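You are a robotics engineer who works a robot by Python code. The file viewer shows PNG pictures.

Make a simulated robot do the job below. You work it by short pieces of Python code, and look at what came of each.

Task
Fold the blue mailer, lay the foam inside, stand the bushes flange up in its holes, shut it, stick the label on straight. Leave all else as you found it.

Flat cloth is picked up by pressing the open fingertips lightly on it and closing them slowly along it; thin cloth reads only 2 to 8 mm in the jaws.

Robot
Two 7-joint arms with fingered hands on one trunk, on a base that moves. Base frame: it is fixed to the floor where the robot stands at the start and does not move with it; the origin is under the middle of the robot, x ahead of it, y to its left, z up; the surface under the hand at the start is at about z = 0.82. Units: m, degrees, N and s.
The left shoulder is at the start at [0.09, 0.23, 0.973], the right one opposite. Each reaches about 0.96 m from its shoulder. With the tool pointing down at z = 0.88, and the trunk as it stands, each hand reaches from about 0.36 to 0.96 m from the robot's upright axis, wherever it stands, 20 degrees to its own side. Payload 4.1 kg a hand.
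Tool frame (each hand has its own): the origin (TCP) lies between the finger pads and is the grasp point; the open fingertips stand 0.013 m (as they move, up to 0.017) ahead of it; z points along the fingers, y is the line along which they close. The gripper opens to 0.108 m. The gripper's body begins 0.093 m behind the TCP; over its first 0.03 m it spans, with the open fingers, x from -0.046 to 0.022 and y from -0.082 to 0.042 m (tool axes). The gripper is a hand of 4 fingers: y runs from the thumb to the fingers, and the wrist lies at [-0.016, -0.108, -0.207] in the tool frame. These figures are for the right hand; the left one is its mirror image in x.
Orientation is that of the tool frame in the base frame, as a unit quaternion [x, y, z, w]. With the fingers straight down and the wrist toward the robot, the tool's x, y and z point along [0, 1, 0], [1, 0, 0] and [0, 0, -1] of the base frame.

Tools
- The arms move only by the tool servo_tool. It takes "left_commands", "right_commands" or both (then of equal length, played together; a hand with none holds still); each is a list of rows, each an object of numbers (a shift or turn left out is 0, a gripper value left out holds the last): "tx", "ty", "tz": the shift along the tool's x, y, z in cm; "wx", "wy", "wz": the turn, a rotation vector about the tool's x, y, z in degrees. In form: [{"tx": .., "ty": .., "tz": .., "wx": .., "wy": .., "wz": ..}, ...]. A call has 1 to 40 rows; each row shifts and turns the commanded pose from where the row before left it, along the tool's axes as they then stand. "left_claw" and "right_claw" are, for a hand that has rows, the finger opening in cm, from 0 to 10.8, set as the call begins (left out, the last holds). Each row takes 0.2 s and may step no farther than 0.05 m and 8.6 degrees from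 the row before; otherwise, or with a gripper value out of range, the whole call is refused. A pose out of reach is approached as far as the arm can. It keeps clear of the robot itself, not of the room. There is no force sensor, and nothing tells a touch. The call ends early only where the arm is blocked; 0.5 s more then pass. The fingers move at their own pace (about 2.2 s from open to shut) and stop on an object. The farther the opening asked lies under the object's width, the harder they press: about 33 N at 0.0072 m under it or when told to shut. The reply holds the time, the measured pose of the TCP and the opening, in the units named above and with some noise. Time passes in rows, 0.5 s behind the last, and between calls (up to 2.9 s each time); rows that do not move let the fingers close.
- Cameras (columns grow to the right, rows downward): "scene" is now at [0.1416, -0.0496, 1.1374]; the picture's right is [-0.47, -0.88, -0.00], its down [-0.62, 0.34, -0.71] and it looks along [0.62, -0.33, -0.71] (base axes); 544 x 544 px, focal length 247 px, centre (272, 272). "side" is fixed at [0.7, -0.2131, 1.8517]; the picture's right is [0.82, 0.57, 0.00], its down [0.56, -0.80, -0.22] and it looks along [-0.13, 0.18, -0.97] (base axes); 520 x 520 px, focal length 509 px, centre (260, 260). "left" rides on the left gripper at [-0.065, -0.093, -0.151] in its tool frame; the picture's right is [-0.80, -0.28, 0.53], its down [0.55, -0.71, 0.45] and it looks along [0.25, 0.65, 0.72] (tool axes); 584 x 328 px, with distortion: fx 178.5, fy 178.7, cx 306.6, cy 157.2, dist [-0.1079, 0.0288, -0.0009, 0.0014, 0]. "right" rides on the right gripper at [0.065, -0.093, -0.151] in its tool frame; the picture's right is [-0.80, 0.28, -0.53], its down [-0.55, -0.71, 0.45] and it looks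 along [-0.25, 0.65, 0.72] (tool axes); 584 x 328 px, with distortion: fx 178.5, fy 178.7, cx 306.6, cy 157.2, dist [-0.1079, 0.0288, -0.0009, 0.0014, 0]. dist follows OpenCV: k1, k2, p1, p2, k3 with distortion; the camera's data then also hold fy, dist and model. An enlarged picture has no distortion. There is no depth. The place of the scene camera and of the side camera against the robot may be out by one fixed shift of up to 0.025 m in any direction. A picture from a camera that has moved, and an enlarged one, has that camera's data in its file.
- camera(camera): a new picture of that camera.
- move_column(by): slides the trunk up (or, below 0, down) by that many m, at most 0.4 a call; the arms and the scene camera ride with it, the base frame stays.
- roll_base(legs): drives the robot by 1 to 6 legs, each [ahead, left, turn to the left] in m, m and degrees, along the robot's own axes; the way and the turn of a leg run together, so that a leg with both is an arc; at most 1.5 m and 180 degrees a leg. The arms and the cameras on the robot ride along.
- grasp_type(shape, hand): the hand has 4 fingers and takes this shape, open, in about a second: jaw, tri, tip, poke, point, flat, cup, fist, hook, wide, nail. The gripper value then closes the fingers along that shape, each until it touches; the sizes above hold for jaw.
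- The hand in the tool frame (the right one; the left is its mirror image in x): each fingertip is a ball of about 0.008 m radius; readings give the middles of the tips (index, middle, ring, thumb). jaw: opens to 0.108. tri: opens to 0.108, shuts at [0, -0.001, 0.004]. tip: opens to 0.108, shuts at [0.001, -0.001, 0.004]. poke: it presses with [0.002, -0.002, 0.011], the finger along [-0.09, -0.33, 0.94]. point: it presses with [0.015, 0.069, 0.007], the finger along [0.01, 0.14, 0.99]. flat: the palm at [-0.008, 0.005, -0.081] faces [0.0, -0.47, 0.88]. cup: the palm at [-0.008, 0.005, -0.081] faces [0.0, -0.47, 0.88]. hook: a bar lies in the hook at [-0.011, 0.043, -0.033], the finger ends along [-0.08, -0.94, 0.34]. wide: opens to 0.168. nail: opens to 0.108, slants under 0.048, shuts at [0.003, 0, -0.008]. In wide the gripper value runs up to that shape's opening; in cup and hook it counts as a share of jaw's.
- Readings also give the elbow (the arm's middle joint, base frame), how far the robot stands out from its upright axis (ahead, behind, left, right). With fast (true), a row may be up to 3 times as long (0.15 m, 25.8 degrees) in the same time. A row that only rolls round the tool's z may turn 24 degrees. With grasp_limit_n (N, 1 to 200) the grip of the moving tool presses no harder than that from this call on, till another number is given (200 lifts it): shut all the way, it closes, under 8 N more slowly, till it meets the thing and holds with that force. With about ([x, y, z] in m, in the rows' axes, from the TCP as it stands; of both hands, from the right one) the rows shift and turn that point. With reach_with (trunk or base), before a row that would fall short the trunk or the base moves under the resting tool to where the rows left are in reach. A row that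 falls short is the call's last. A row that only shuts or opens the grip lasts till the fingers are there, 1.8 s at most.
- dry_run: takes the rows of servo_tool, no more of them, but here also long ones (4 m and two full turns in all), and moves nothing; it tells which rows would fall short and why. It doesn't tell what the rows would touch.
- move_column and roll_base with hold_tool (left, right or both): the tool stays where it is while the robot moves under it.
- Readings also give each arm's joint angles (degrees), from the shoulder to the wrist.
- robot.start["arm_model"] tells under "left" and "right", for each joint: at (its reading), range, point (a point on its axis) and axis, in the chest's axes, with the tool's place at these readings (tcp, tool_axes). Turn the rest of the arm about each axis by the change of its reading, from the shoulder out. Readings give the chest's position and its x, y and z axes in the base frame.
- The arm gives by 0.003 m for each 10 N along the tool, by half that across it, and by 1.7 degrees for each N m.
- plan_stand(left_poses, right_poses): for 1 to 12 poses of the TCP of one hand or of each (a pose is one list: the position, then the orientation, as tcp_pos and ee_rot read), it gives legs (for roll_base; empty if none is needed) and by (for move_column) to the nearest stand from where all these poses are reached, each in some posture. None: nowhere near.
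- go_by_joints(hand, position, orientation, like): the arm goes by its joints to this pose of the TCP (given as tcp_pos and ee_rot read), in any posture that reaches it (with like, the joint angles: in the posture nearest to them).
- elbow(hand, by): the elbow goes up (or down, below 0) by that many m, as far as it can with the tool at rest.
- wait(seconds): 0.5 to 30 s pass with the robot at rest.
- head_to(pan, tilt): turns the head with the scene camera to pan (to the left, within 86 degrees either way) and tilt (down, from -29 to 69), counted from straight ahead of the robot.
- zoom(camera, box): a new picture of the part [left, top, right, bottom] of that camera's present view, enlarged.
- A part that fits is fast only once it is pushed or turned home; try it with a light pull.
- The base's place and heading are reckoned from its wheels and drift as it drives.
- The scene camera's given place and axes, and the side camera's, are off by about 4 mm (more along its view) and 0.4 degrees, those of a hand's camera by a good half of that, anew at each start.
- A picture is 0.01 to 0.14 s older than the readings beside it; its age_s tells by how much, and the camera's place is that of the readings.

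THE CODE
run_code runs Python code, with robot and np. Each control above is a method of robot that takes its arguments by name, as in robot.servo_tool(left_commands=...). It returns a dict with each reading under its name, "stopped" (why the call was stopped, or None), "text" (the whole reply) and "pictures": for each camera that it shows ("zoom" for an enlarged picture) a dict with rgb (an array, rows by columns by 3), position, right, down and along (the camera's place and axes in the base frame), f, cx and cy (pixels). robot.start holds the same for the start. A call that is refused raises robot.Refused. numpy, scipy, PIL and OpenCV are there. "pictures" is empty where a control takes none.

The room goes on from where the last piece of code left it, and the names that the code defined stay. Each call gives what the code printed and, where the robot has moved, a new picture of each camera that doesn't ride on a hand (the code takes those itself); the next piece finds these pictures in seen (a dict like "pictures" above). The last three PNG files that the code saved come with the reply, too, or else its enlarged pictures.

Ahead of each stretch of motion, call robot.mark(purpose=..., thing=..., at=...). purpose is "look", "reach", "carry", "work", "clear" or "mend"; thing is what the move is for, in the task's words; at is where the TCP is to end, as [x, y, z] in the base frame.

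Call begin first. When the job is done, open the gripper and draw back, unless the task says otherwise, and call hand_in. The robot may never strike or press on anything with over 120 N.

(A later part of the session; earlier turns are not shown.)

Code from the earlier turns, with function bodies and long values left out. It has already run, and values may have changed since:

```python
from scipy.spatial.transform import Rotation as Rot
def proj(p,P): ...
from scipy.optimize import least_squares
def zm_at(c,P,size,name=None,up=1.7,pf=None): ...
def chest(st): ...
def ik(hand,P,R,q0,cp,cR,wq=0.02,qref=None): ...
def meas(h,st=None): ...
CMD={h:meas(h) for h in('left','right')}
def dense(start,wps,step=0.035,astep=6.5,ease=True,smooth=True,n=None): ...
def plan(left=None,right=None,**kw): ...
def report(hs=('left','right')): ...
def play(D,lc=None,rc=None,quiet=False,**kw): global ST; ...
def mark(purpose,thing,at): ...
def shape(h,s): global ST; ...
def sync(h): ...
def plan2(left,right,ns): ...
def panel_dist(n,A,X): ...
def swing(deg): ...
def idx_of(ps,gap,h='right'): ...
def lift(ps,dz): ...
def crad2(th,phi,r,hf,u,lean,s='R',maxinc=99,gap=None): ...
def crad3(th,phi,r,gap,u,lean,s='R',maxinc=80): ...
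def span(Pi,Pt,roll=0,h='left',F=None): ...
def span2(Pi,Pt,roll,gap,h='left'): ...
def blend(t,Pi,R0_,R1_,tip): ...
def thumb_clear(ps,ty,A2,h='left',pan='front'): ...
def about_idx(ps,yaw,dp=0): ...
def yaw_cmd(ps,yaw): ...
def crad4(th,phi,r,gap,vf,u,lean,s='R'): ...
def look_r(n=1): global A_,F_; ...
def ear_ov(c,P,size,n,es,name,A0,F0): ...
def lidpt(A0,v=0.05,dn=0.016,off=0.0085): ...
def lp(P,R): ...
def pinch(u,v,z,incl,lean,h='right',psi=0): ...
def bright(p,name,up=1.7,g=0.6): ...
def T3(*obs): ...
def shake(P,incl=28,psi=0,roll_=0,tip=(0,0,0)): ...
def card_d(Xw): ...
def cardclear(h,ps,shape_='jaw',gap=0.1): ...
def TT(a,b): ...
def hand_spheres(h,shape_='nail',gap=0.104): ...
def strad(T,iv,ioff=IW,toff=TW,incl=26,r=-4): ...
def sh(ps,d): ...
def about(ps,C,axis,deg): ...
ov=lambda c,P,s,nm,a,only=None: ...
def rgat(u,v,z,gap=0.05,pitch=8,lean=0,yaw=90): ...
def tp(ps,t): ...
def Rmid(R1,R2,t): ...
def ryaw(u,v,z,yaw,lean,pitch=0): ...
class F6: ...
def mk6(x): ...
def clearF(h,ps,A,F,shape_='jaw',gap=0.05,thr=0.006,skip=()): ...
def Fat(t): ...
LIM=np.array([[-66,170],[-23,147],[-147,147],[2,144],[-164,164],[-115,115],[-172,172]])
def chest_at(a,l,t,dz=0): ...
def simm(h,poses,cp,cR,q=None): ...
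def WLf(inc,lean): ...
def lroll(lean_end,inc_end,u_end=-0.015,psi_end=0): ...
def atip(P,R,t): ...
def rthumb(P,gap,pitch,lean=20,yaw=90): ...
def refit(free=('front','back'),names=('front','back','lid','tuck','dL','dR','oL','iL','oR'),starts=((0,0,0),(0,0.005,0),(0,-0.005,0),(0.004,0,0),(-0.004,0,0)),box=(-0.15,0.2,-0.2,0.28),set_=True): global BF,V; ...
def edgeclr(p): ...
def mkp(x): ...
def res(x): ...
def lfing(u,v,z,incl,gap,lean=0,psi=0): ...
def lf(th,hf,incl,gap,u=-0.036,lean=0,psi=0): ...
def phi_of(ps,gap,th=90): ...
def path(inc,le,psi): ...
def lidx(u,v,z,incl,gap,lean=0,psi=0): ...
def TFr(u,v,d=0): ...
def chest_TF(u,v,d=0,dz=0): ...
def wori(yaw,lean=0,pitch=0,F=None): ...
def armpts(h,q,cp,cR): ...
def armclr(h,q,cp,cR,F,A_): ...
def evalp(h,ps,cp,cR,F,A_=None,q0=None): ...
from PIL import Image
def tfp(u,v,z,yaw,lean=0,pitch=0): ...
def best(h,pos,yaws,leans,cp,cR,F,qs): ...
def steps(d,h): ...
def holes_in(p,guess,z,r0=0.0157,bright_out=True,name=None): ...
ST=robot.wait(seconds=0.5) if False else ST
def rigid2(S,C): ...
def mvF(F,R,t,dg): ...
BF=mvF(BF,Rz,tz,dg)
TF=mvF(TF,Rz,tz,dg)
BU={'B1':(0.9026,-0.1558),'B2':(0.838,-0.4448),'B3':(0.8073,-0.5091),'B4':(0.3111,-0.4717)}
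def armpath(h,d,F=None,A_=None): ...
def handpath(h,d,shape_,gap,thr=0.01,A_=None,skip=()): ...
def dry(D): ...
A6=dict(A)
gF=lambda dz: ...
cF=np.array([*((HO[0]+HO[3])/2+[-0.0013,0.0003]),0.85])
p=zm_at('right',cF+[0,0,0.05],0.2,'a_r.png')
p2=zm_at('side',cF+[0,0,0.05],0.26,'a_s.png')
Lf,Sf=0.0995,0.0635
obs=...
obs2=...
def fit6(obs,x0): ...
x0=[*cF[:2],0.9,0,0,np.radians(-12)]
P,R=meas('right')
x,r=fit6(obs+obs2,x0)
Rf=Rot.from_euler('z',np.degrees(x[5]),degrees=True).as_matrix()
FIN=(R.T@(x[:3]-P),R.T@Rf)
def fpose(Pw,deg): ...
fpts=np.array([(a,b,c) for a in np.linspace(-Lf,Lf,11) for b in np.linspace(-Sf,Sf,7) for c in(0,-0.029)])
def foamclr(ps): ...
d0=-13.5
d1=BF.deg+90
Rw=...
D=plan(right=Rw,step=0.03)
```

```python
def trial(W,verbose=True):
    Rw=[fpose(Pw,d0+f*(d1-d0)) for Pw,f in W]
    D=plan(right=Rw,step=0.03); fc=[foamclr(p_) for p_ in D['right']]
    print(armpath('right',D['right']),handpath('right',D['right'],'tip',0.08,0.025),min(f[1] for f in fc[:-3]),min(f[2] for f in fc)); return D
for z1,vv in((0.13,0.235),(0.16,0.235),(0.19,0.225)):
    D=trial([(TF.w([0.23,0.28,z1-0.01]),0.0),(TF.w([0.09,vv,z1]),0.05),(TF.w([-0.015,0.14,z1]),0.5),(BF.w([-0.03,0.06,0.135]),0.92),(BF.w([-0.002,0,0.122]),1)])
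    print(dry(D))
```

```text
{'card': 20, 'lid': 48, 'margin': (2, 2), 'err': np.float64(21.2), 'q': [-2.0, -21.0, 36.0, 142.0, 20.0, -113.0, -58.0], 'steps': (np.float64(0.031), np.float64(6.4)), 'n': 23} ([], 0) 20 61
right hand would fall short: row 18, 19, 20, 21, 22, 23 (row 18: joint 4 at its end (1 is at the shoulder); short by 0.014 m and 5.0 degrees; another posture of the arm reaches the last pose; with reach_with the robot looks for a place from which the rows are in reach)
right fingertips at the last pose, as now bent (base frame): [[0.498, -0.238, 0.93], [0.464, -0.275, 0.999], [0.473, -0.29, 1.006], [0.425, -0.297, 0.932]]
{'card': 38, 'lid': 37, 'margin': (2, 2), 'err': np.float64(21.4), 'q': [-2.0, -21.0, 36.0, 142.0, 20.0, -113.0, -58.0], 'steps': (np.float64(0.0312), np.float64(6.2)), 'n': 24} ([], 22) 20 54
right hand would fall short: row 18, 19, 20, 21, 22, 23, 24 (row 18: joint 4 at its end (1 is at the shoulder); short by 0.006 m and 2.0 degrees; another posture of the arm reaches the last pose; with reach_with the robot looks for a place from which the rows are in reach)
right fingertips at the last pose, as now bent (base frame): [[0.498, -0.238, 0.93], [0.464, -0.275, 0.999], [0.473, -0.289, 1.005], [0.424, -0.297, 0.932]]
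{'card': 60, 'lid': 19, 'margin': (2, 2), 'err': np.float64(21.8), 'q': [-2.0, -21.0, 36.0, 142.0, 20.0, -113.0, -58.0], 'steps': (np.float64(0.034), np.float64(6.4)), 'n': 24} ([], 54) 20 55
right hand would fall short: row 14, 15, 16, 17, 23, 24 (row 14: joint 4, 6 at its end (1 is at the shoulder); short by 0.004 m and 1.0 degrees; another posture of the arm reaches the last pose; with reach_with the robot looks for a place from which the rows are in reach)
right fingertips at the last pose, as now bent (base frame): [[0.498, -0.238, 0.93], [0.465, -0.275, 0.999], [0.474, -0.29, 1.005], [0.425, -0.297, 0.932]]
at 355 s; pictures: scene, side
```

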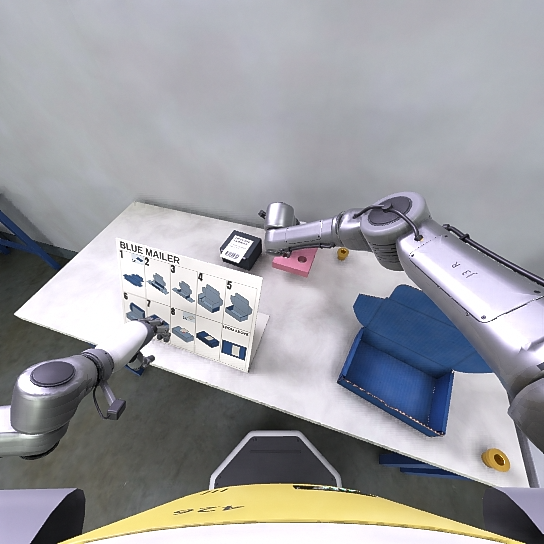

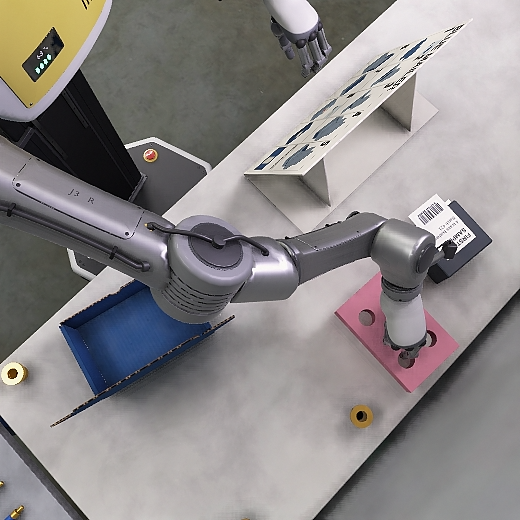

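```python
def armpath2(h,d,cp,cR,q=None,F=None,A_=None):
    q=np.array(ST[h+'_joint angles'] if q is None else q); cc=[];mg=[];E=0
    for P,R in d:
        q,e1,e2=ik(h,P,R,q,cp,cR); cc.append(armclr(h,q,cp,cR,F or BF,A_ or A6)); m=np.minimum(q-LIM[:,0],LIM[:,1]-q); mg.append((round(m.min()),int(m.argmin()+1))); E=max(E,e1)
    cc=np.array(cc); return dict(card=int(cc[:,0].min()),lid=int(cc[:,1].min()),margin=min(mg),err=round(float(E),1),q=q.round(0).tolist(),n=len(d))
print(ST['trunk travel left (down, up)'])
for ah,le,tu,dz in[(0,0,0,0.065),(-0.03,0,0,0.065),(-0.05,0,0,0.03),(-0.06,0,0,0),(0,-0.04,-8,0.065),(-0.02,-0.04,-8,0.03)]:
    cp_,cR_,_=chest_at(ah,le,tu,dz); print('>>',ah,le,tu,dz)
    for W in([(TF.w([0.25,0.27,0.2]),0.12),(TF.w([0.07,0.19,0.25]),0.4),(BF.w([-0.035,0.09,0.18]),0.88),(BF.w([-0.002,0,0.118]),1),(BF.w([0.003,0,0.032]),1)],):
        d=dense(CMD['right'],[fpose(Pw,d0+f*(d1-d0)) for Pw,f in W],step=0.03); o=armpath2('right',d,cp_,cR_); print(o,min(foamclr(p_)[1] for p_ in d[:-7]))
    print([ (nm,evalp('right',(np.array([*B,0.855]),wori(y,10,0,BF)),cp_,cR_,BF,A6,np.array(o['q']))) for nm,B in BU.items() for y in(70,)])
```

```text
[-0.867, 0.073]
>> 0 0 0 0.065
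{'card': 118, 'lid': 53, 'margin': (2, 3), 'err': 9.8, 'q': [53.0, 63.0, -139.0, 105.0, -54.0, -45.0, 142.0], 'n': 26} 22
[('B1', (0, 25, 4, 317, 33)), ('B2', (25, 2, 7, 477, 69)), ('B3', (27, 2, 7, 524, 75)), ('B4', (0, 2, 3, 563, 182))]
>> -0.03 0 0 0.065
{'card': 83, 'lid': -46, 'margin': (2, 3), 'err': 169.7, 'q': [30.0, 32.0, -62.0, 4.0, 162.0, -88.0, -103.0], 'n': 26} 22
[('B1', (3, 19, 4, 282, 26)), ('B2', (6, 19, 4, 428, 43)), ('B3', (8, 19, 4, 461, 56)), ('B4', (82, 2, 4, 564, 199))]
>> -0.05 0 0 0.03
{'card': 77, 'lid': -45, 'margin': (2, 3), 'err': 171.2, 'q': [35.0, 33.0, -68.0, 4.0, 162.0, -91.0, -95.0], 'n': 26} 22
[('B1', (3, 19, 4, 280, 15)), ('B2', (4, 19, 4, 427, 33)), ('B3', (6, 19, 4, 461, 49)), ('B4', (92, 2, 4, 563, 189))]
>> -0.06 0 0 0
{'card': 73, 'lid': -49, 'margin': (2, 4), 'err': 175.0, 'q': [39.0, 33.0, -72.0, 4.0, 162.0, -94.0, -90.0], 'n': 26} 22
[('B1', (0, 17, 4, 274, 12)), ('B2', (1, 19, 4, 428, 26)), ('B3', (3, 19, 4, 462, 43)), ('B4', (100, 2, 4, 559, 179))]
>> 0 -0.04 -8 0.065
{'card': 92, 'lid': 34, 'margin': (2, 4), 'err': 32.1, 'q': [8.0, 59.0, -74.0, 113.0, -12.0, -33.0, 62.0], 'n': 26} 22
[('B1', (2, 20, 4, 297, 26)), ('B2', (0, 37, 4, 482, 42)), ('B3', (0, 19, 4, 522, 87)), ('B4', (0, 25, 7, 627, 182))]
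>> -0.02 -0.04 -8 0.03
{'card': 90, 'lid': 53, 'margin': (2, 2), 'err': 148.1, 'q': [78.0, -21.0, 145.0, 114.0, -22.0, -89.0, -143.0], 'n': 26} 22
[('B1', (2, 18, 4, 289, 10)), ('B2', (0, 10, 4, 430, 55)), ('B3', (0, 10, 4, 466, 66)), ('B4', (10, 2, 6, 341, 23))]
at 355 s; pictures: none, as the robot has not moved
```

```python
mark('carry','foam',BF.w([0.003,0,0.025]))
ST=robot.move_column(by=0.065); print(ST['stopped'],ST['chest position'],ST['right_finger_gap'])
sync('left'); sync('right'); report()
for W in([(TF.w([0.24,0.27,0.21]),0.12),(TF.w([0.07,0.19,0.25]),0.4),(BF.w([-0.035,0.09,0.18]),0.88),(BF.w([-0.002,0,0.118]),1)],
         [(TF.w([0.22,0.28,0.18]),0.02),(TF.w([0.09,0.225,0.2]),0.08),(TF.w([-0.015,0.14,0.19]),0.5),(BF.w([-0.025,0.06,0.135]),0.92),(BF.w([-0.002,0,0.118]),1)]):
    D=trial(W); print(dry(D))
```

```text
None [0.0949, 0.0016, 1.4251] 0.0799
left BF [-0.2766  0.5339  0.2138] err mm [0. 0. 0.] deg [0. 0. 0.] gap 0.0368 wide q [17.2, 85.8, -83.3, 139.7, -33.3, -48.8, 96.2] elbow [-0.66  0.69  0.56]
right BF [0.2586 0.4217 0.1334] err mm [0. 0. 0.] deg [0. 0. 0.] gap 0.0799 tip q [76.5, 12.6, -109.5, 54.0, 62.3, -70.2, 126.8] elbow [0.05 0.15 0.51]
{'card': 117, 'lid': 65, 'margin': (2, 3), 'err': np.float64(10.0), 'q': [63.0, 73.0, -145.0, 120.0, -52.0, -45.0, 135.0], 'steps': (np.float64(0.0322), np.float64(6.2)), 'n': 22} ([], 110) 23 85
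right hand would fall short: row 17, 18 (row 17: the arm would meet the robot's body; short by 0.02 m and 4.0 degrees; another posture of the arm reaches the last pose; with reach_with the robot looks for a place from which the rows are in reach)
right fingertips at the last pose, as now bent (base frame): [[0.496, -0.238, 0.927], [0.463, -0.276, 0.995], [0.472, -0.29, 1.002], [0.423, -0.298, 0.928]]
{'card': 65, 'lid': 65, 'margin': (2, 3), 'err': np.float64(0.0), 'q': [63.0, 73.0, -145.0, 120.0, -52.0, -45.0, 135.0], 'steps': (np.float64(0.0301), np.float64(6.3)), 'n': 23} ([], 63) 21 54
every row is in reach
at 356 s; pictures: scene, side
```

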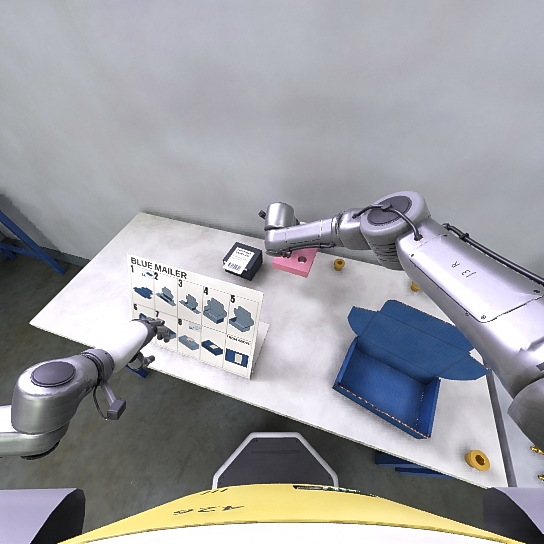

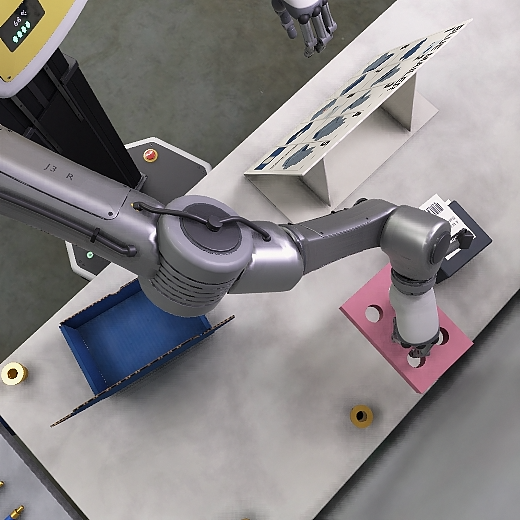

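```python
play(D); print(ST['right_fingertips'])
def drawfoam(p,ps,name,extra=None):
    im=Image.fromarray(p['rgb']).resize((int(p['rgb'].shape[1]*1.7),int(p['rgb'].shape[0]*1.7)),Image.LANCZOS)
    from PIL import ImageDraw
    dr=ImageDraw.Draw(im)
    for z in(0,-0.029):
        C=np.array([(Lf,Sf,z),(Lf,-Sf,z),(-Lf,-Sf,z),(-Lf,Sf,z),(Lf,Sf,z)]); uv=proj(p,(C@FIN[1].T+FIN[0])@ps[1].T+ps[0])*1.7; dr.line([tuple(x) for x in uv],fill=(0,255,0))
    C=BF.w(np.array([(0.077,0.113,0.0717),(0.077,-0.113,0.0717),(-0.080,-0.113,0.0717),(-0.080,0.113,0.0717),(0.077,0.113,0.0717)])); uv=proj(p,C)*1.7; dr.line([tuple(x) for x in uv],fill=(255,255,0))
    im.save(name)
for c,sz in(('right',0.22),('side',0.34),('scene',0.34)):
    pp=zm_at(c,BF.w([0,0,0.1]),sz); drawfoam(pp,meas('right'),'a_%s.png'%c)
```

```text
t 362.0 rows 23
right BF [-0.0002  0.0022  0.111 ] err mm [0.8 1.1 2.4] deg [-0.  -0.2  0. ] gap 0.0786 tip q [43.7, 80.4, -119.8, 123.0, -43.7, -37.9, 116.2] elbow [ 0.04 -0.31  0.56]
[[0.0013, 0.0457, 0.0043], [-0.0106, -0.0028, -0.0639], [-0.0262, -0.0045, -0.0708], [-0.005, -0.0471, 0.0023]]
at 362 s; pictures: scene, side, a_right.png, a_side.png, a_scene.png
```

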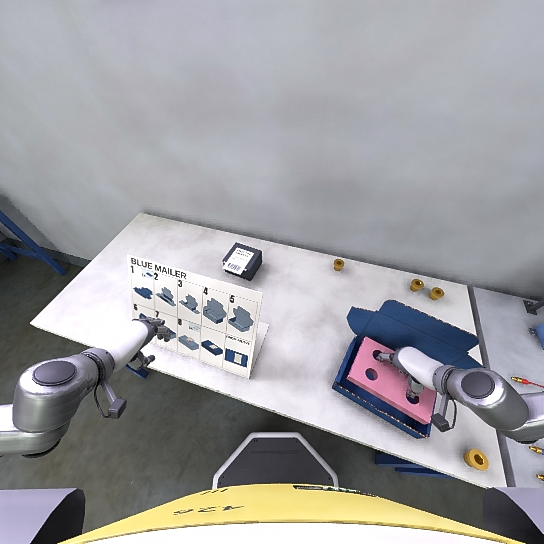

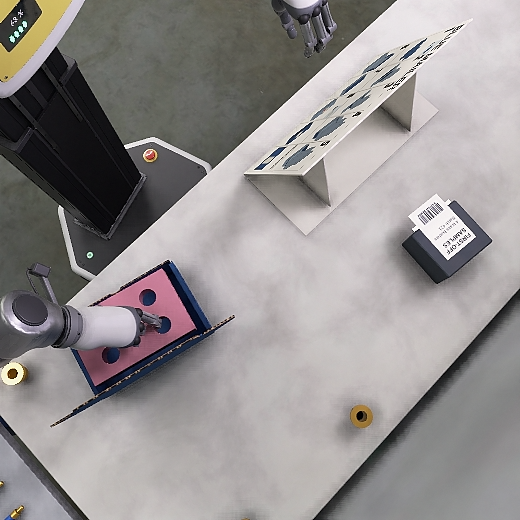

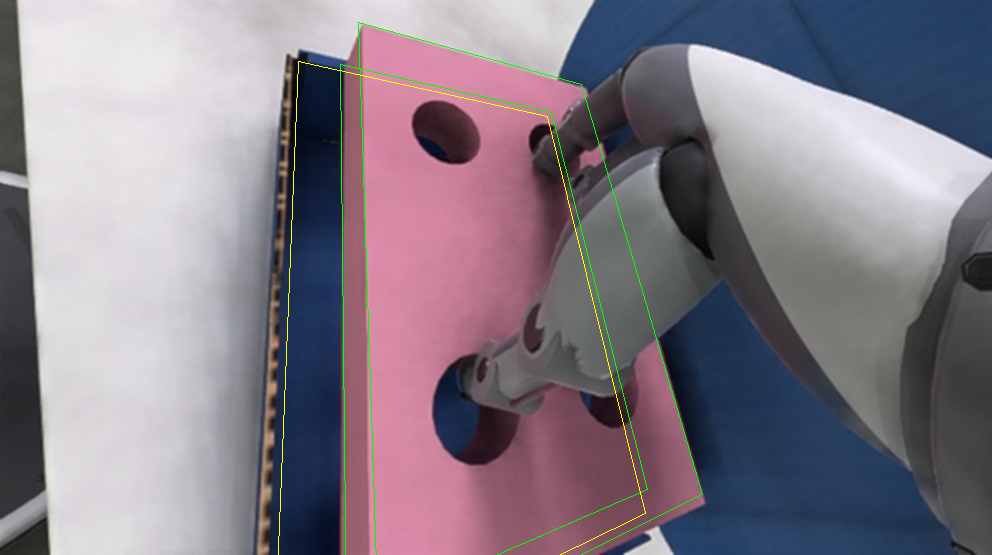

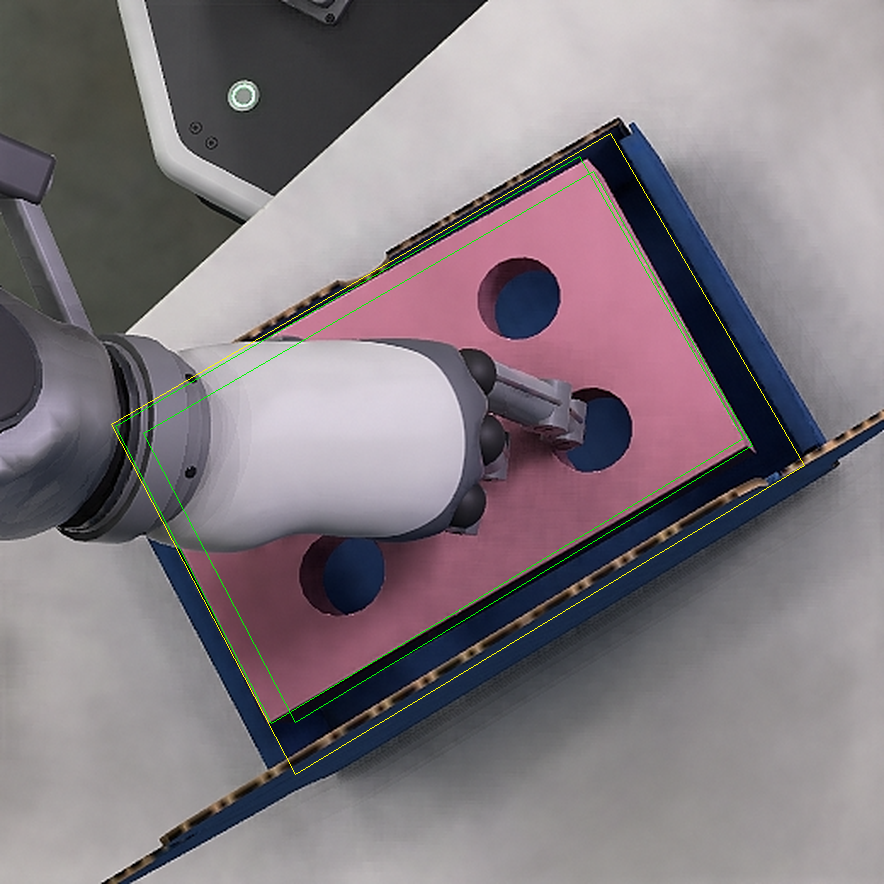

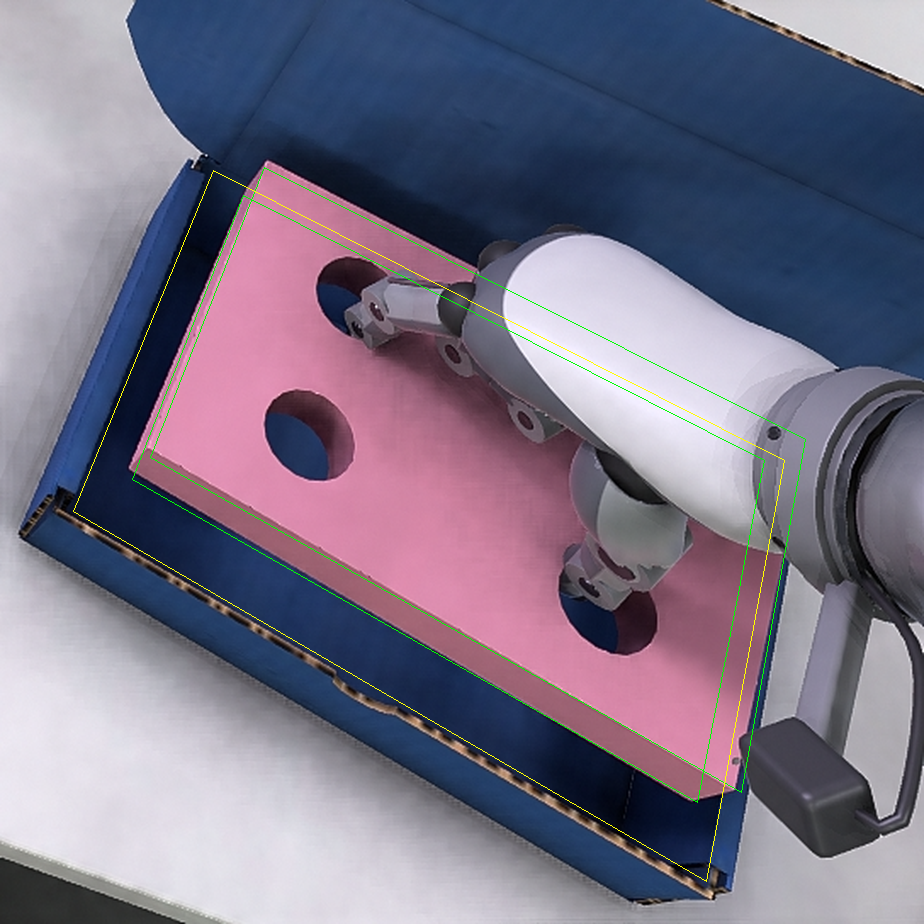

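```python
sync('right')
D=plan2(None,[fpose(BF.w([0.0015,-0.0003,0.075]),d1),fpose(BF.w([0.003,-0.0003,0.040]),d1),fpose(BF.w([0.003,-0.0003,0.0322]),d1)],[3,3,2])
print(dry(D)); play(D)
for c,sz in(('right',0.22),('side',0.3),('scene',0.3)):
    pp=zm_at(c,BF.w([0,0,0.04]),sz); drawfoam(pp,meas('right'),'a_%s.png'%c)
```

```text
every row is in reach
t 364.1 rows 8
right BF [0.0037 0.0016 0.0238] err mm [-0.4  0.8  1. ] deg [-0.   0.3  0.1] gap 0.0783 tip q [37.1, 70.6, -116.1, 106.9, -51.6, -35.3, 126.8] elbow [ 0.04 -0.28  0.5 ]
at 364 s; pictures: scene, side, a_right.png, a_side.png, a_scene.png
```

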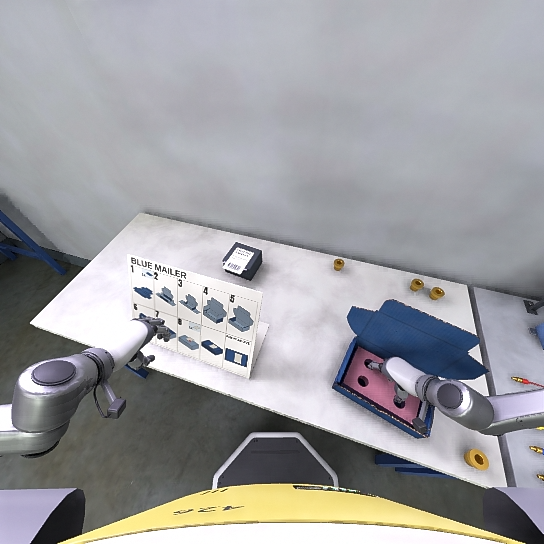

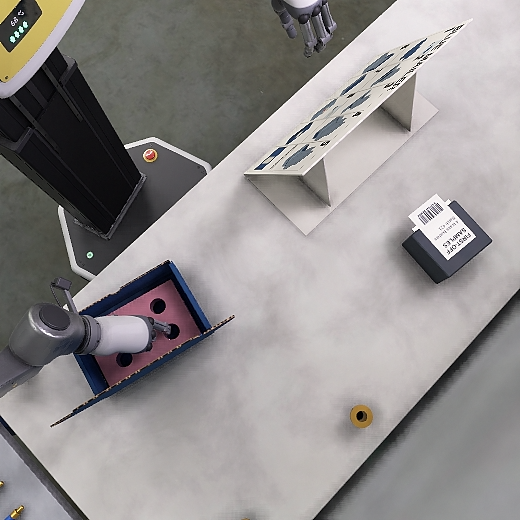

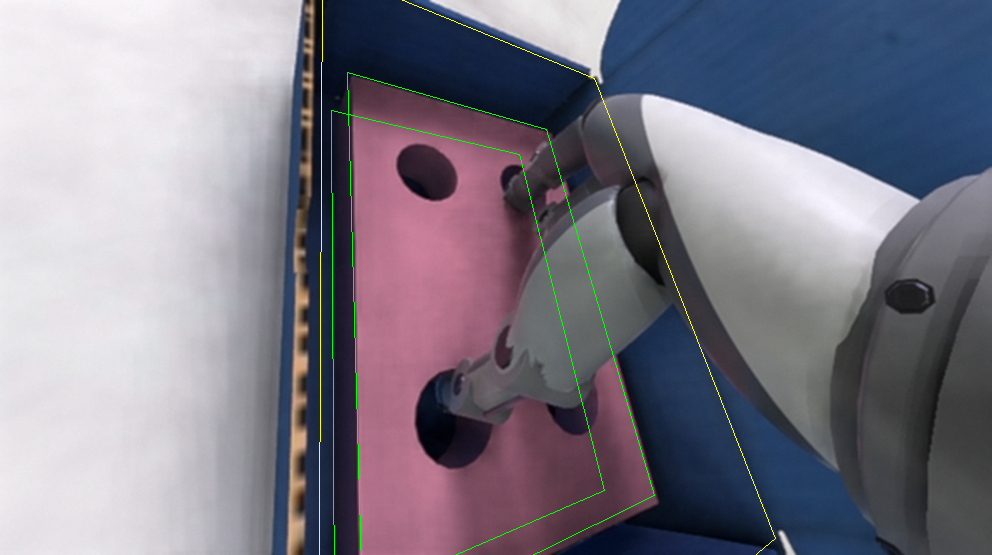

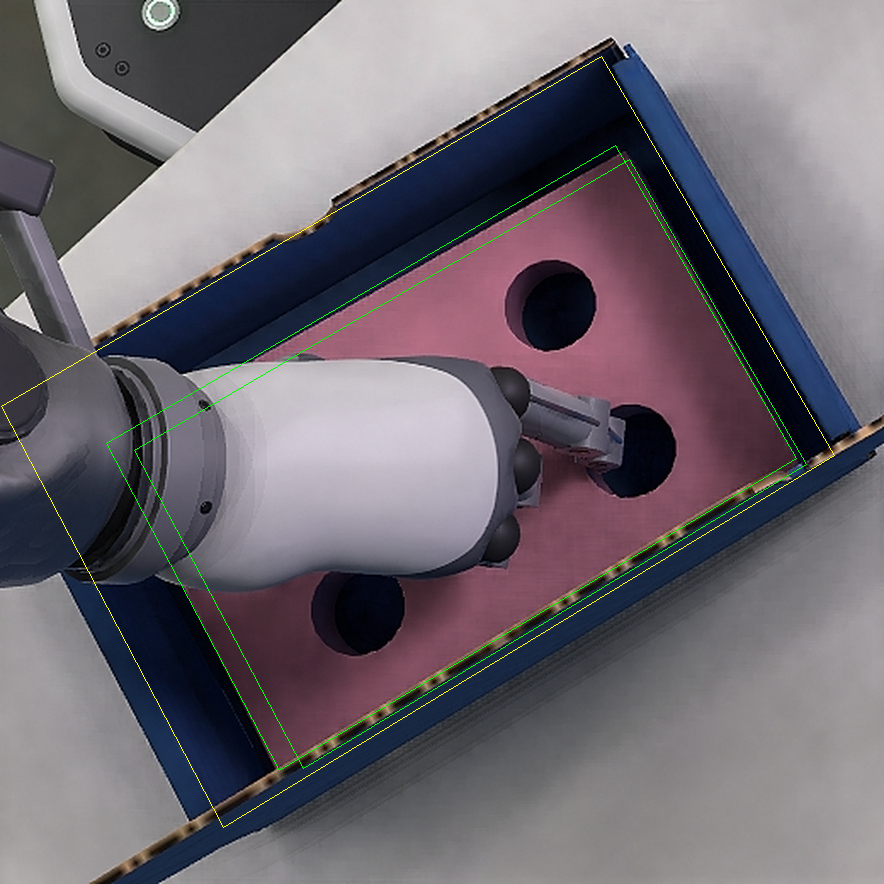

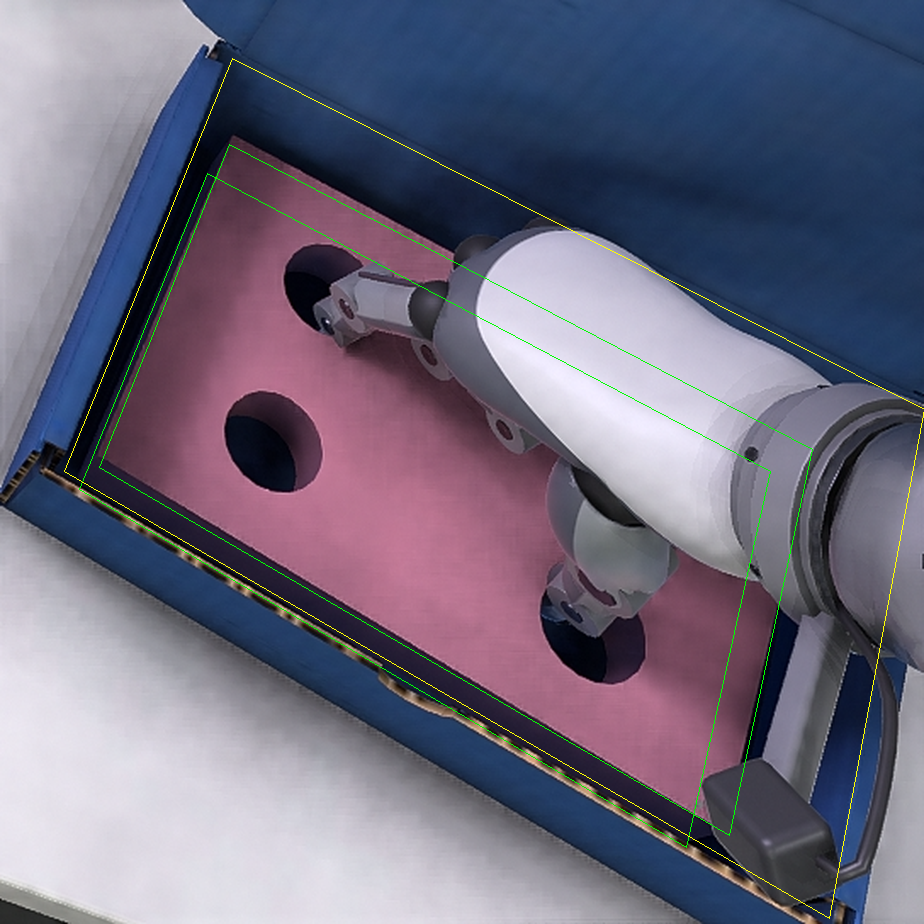

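```python
mark('clear','foam',CMD['right'][0]+[0,0,0.09])
play({'right':[CMD['right']]},rc=10.0,grasp_limit_n=20); print(ST['right_fingertips'])
HB=np.array([BF.w([0.005+a,b,0])[:2] for a,b in[(0.029,0.052),(0.029,-0.052),(-0.029,0.052),(-0.029,-0.052)]])
for c,sz in(('right',0.22),('side',0.24),('scene',0.24)):
    pp=zm_at(c,BF.w([0,0,0.03]),sz,'a_%s.png'%c); r=holes_in(pp,HB,0.82+0.0317); print(c,[(BF.l([*x[:2],0.82])[:2]*1000).round(1).tolist()+[round(x[2]*1000,1)] for x in r])
P,R=meas('right'); print(BF.l((np.array(ST['right_fingertips'])@R.T+P)[[0,3]]))
```

```text
t 365.5 rows 1
right BF [0.0043 0.0011 0.0215] err mm [ 0.3  0.3 -1.3] deg [0.1 0.3 0.1] gap 0.1022 tip q [37.0, 70.5, -116.1, 106.8, -51.5, -35.3, 126.8] elbow [ 0.05 -0.29  0.5 ]
[[-0.0004, 0.0582, 0.0033], [-0.0098, -0.0051, -0.0516], [-0.0269, -0.0069, -0.0607], [-0.007, -0.058, 0.0033]]
right [[37.4, 50.8, np.float64(16.1)], [35.0, -54.6, np.float64(16.0)], [-21.7, 52.1, np.float64(15.8)], [-23.7, -53.5, np.float64(16.0)]]
side [[34.7, 51.8, np.float64(15.8)], [32.8, -52.6, np.float64(15.6)], [-23.3, 52.9, np.float64(15.7)], [-17.6, -61.2, np.float64(17.3)]]
scene [[35.9, 51.9, np.float64(15.8)], [25.0, -48.4, np.float64(15.7)], [-22.1, 53.0, np.float64(15.8)], [-24.1, -51.2, np.float64(15.9)]]
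[[ 0.0348  0.0507  0.0181]
 [-0.0197 -0.0521  0.0182]]
at 366 s; pictures: scene, side, a_right.png, a_side.png, a_scene.png
```

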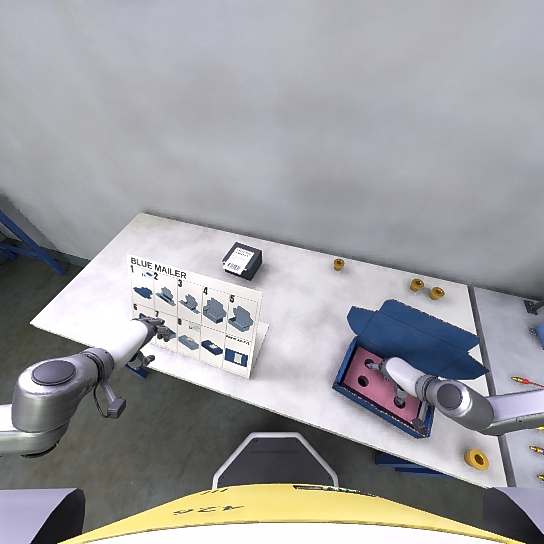

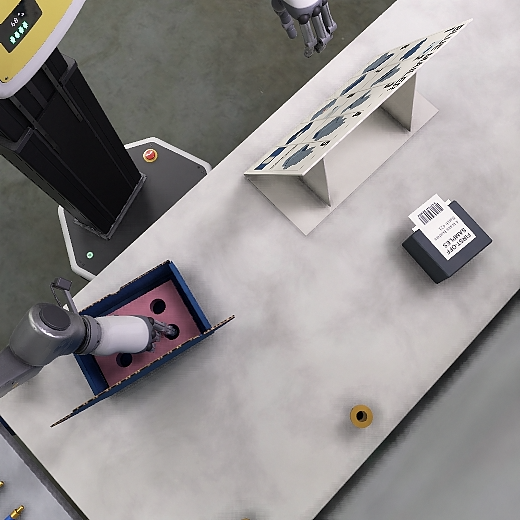

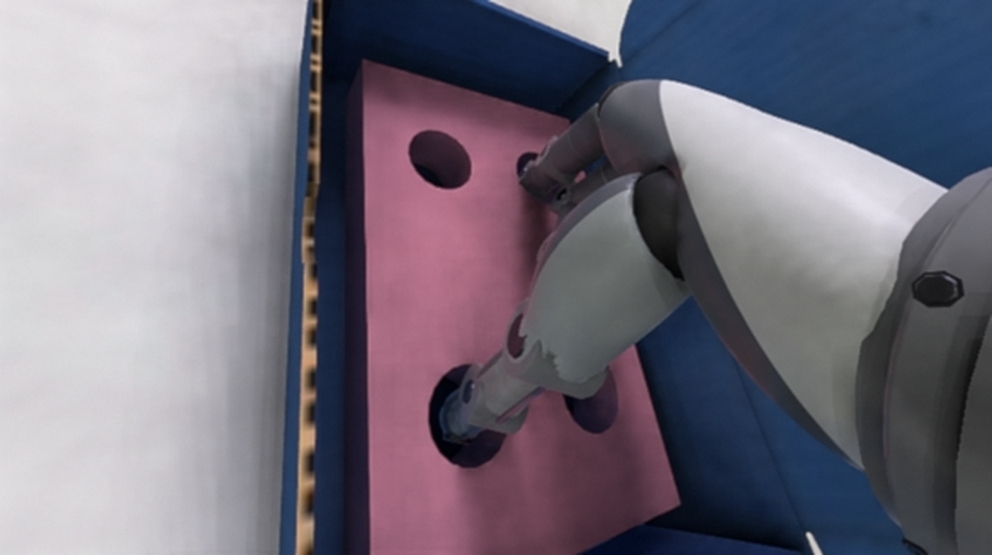

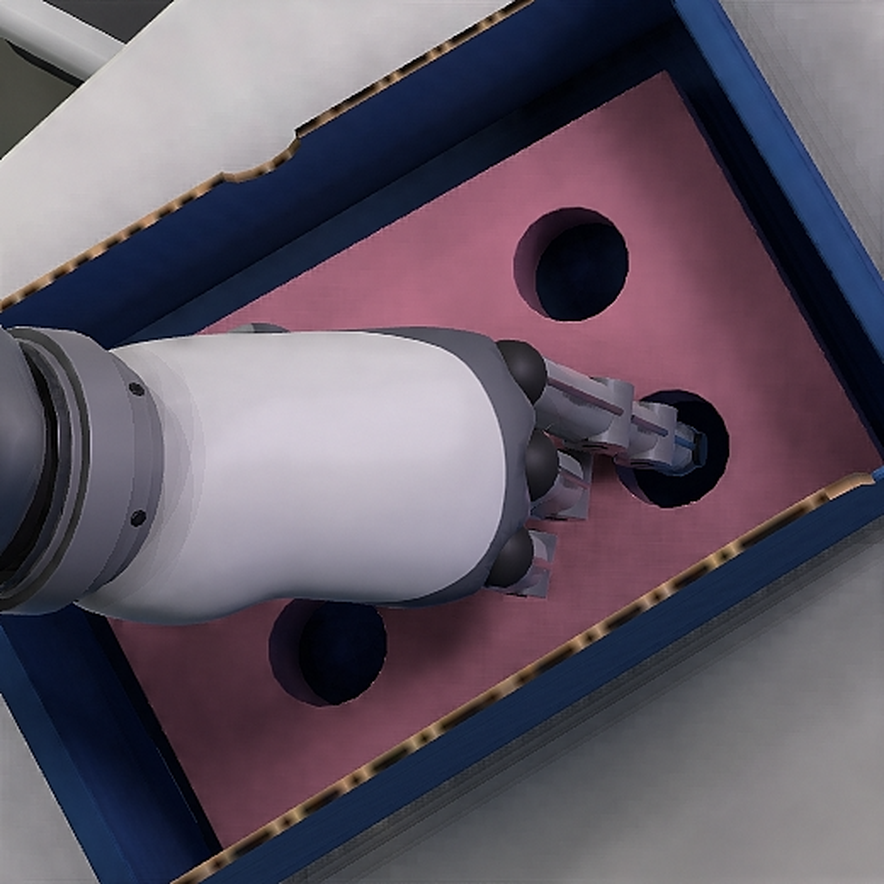

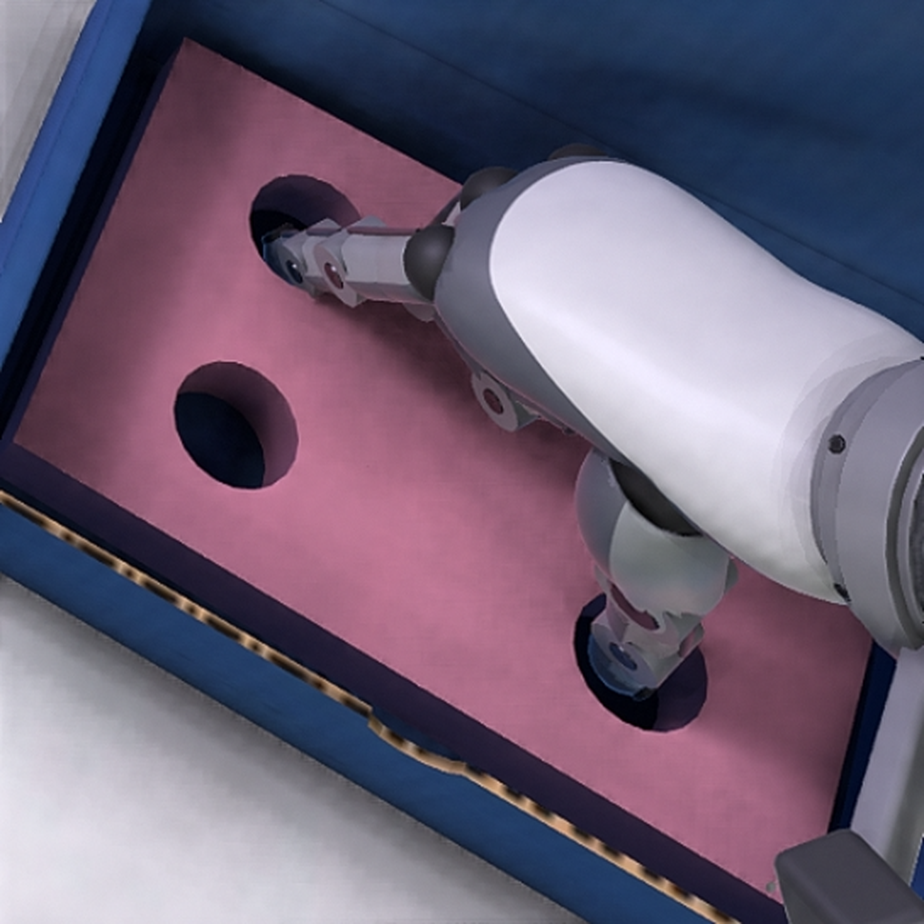

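```python
HBl=np.array([(0.0347,0.0518),(0.0328,-0.0526),(-0.0233,0.0529),(-0.0252,-0.0515)])
cp,cR=chest(ST); qn=np.array(ST['right_joint angles'])
def minclr(h,ps,shape_,gap,A_=None,skip=()):
    c=clearF(h,ps,A_ or A6,BF,shape_,gap,0.03,skip); return min(c,key=lambda x:x[2]) if c else None
for y in(60,70,80,90):
    for l in(5,10,15):
        R_=wori(y,l,0,BF); print(y,l,[ (minclr('right',(BF.w([*h_,0.043]),R_),'tri',0.058),evalp('right',(BF.w([*h_,0.043]),R_),cp,cR,BF,A6,qn)[1:]) for h_ in HBl[[1,2]]])
R_=wori(75,10,0,BF)
for nm,B in BU.items():
    print(nm,[(ps,evalp('right',(np.array([*B,0.855]),Rot.from_euler('z',ps,degrees=True).as_matrix()@R_),cp,cR,BF,A6,qn)) for ps in(-40,-20,0,20)])
```

```text
60 5 [(('curled', 'lid', 1), (32, 3, 441, 39)), (('index', 'iL', 8), (28, 3, 330, 89))]
60 10 [(('curled', 'lid', 6), (31, 3, 439, 52)), (('index', 'iL', 8), (29, 3, 328, 98))]
60 15 [(('middle', 'back', 10), (31, 3, 437, 65)), (('index', 'iL', 9), (29, 4, 327, 106))]
70 5 [(('curled', 'lid', 4), (30, 3, 446, 26)), (('index', 'iL', 7), (26, 3, 334, 78))]
70 10 [(('thumb', 'iR', 9), (30, 3, 444, 40)), (('index', 'iL', 7), (26, 3, 332, 88))]
70 15 [(('thumb', 'iR', 9), (29, 3, 441, 53)), (('index', 'iL', 7), (27, 3, 331, 96))]
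80 5 [(('thumb', 'iR', 8), (21, 3, 449, 13)), (('index', 'iL', 6), (24, 3, 336, 66))]
80 10 [(('thumb', 'iR', 8), (27, 3, 447, 27)), (('index', 'iL', 6), (23, 3, 334, 76))]
80 15 [(('thumb', 'iR', 8), (28, 3, 444, 40)), (('index', 'iL', 6), (24, 3, 333, 86))]
90 5 [(('thumb', 'iR', 8), (7, 3, 450, 0)), (('index', 'iL', 7), (24, 3, 336, 51))]
90 10 [(('thumb', 'iR', 8), (17, 3, 447, 14)), (('index', 'iL', 7), (21, 3, 334, 64))]
90 15 [(('thumb', 'iR', 8), (24, 3, 445, 28)), (('index', 'iL', 7), (20, 3, 333, 73))]
B1 [(-40, (0, 18, 3, 265, 59)), (-20, (0, 29, 4, 299, 44)), (0, (0, 39, 4, 318, 26)), (20, (10, 2, 3, 312, 42))]
B2 [(-40, (0, 42, 4, 498, 64)), (-20, (0, 33, 4, 499, 56)), (0, (1, 2, 3, 445, 56)), (20, (15, 2, 3, 450, 62))]
B3 [(-40, (0, 41, 4, 527, 77)), (-20, (0, 30, 4, 515, 78)), (0, (3, 2, 3, 476, 70)), (20, (18, 2, 3, 481, 77))]
B4 [(-40, (0, 24, 7, 585, 190)), (-20, (0, 21, 3, 582, 187)), (0, (0, 11, 3, 575, 178)), (20, (0, 2, 3, 564, 162))]
at 366 s; pictures: none, as the robot has not moved
```

```python
RB=wori(70,11,0,BF); RZ=lambda d:Rot.from_euler('z',d,degrees=True).as_matrix()
ZB=0.857
r0=CMD['right']; R4=RZ(-25)@RB
Rw=[lift(r0,0.03),(r0[0]+BF.d([-0.005,-0.02,0.085]),r0[1]),(BF.w([-0.04,-0.16,0.115]),Rmid(r0[1],R4,0.7)),(np.array([*BU['B4'],ZB+0.045]),R4)]
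D=plan(right=Rw); print(armpath('right',D['right']),handpath('right',D['right'],'tip',0.1,0.008),dry(D))
```

```text
{'card': 386, 'lid': 55, 'margin': (22, 4), 'err': np.float64(0.0), 'q': [21.0, 90.0, -124.0, 107.0, -76.0, -59.0, 147.0], 'steps': (np.float64(0.0376), np.float64(2.8)), 'n': 11} ([], 333) every row is in reach
at 366 s; pictures: scene, side
```

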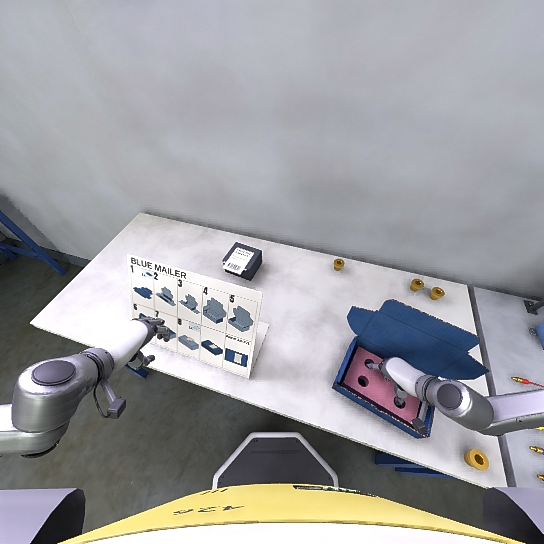

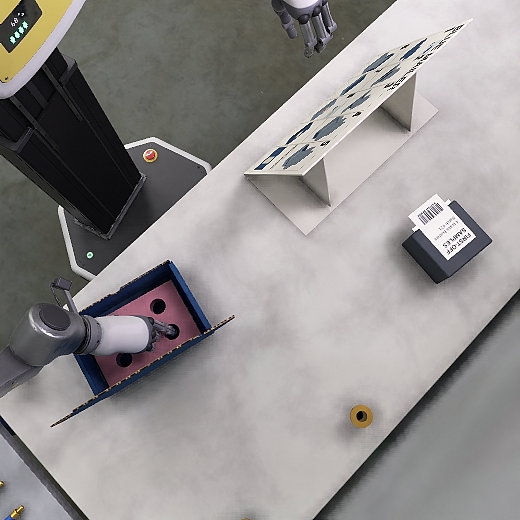

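```python
D=plan2(None,Rw,[2,3,4,4]); print(steps(D['right'],'right'),handpath('right',D['right'],'tip',0.1,0.008))
mark('reach','bush',[*BU['B4'],ZB-0.003]); play(D); shape('right','tri')
def bush_in(p,B,z):
    r=holes_in(p,[B],z,r0=0.0103); r=holes_in(p,r,z,r0=0.0103); return r[0]
pp=zm_at('right',[*BU['B4'],ZB],0.09,'a_r.png'); print('right',bush_in(pp,BU['B4'],ZB).round(4),BU['B4'])
pp=zm_at('scene',[*BU['B4'],ZB],0.09); print('scene',bush_in(pp,BU['B4'],ZB).round(4))
HB=np.array([BF.w([*h_,0])[:2] for h_ in HBl])
for c,sz in(('side',0.26),('scene',0.26)):
    pp=zm_at(c,BF.w([0,0,0.03]),sz,'a_%s.png'%c); r=holes_in(pp,HB,0.82+0.0317); print(c,[(BF.l([*x[:2],0.82])[:2]*1000).round(1).tolist()+[round(float(x[2])*1000,1)] for x in r])
```

```text
(np.float64(0.0451), np.float64(3.1)) ([], 333)
t 368.5 rows 13
right BF [-0.0532 -0.2475  0.0811] err mm [ 1.  -0.7 -0.9] deg [ 0.3  0.4 -0.1] gap 0.1022 tip q [18.7, 89.8, -121.9, 106.8, -76.8, -58.0, 146.7] elbow [-0.03 -0.38  0.58]
None tri 0.1012 [[0.0087, 0.0609, 0.0036], [-0.0098, 0.0563, 0.0055], [-0.0277, -0.0073, -0.0599], [-0.0075, -0.0606, 0.0026]]
right [ 0.3099 -0.4726  0.0099  0.0001] (0.3111, -0.4717)
scene [ 0.3113 -0.4716  0.0101  0.0001]
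side [[34.7, 51.7, 15.7], [32.6, -52.4, 15.7], [-23.3, 52.9, 15.7], [-25.4, -51.2, 15.8]]
scene [[35.9, 51.8, 15.8], [33.9, -52.3, 15.8], [-22.1, 53.0, 15.8], [-24.1, -51.2, 15.8]]
at 370 s; pictures: scene, side, a_r.png, a_side.png, a_scene.png
```

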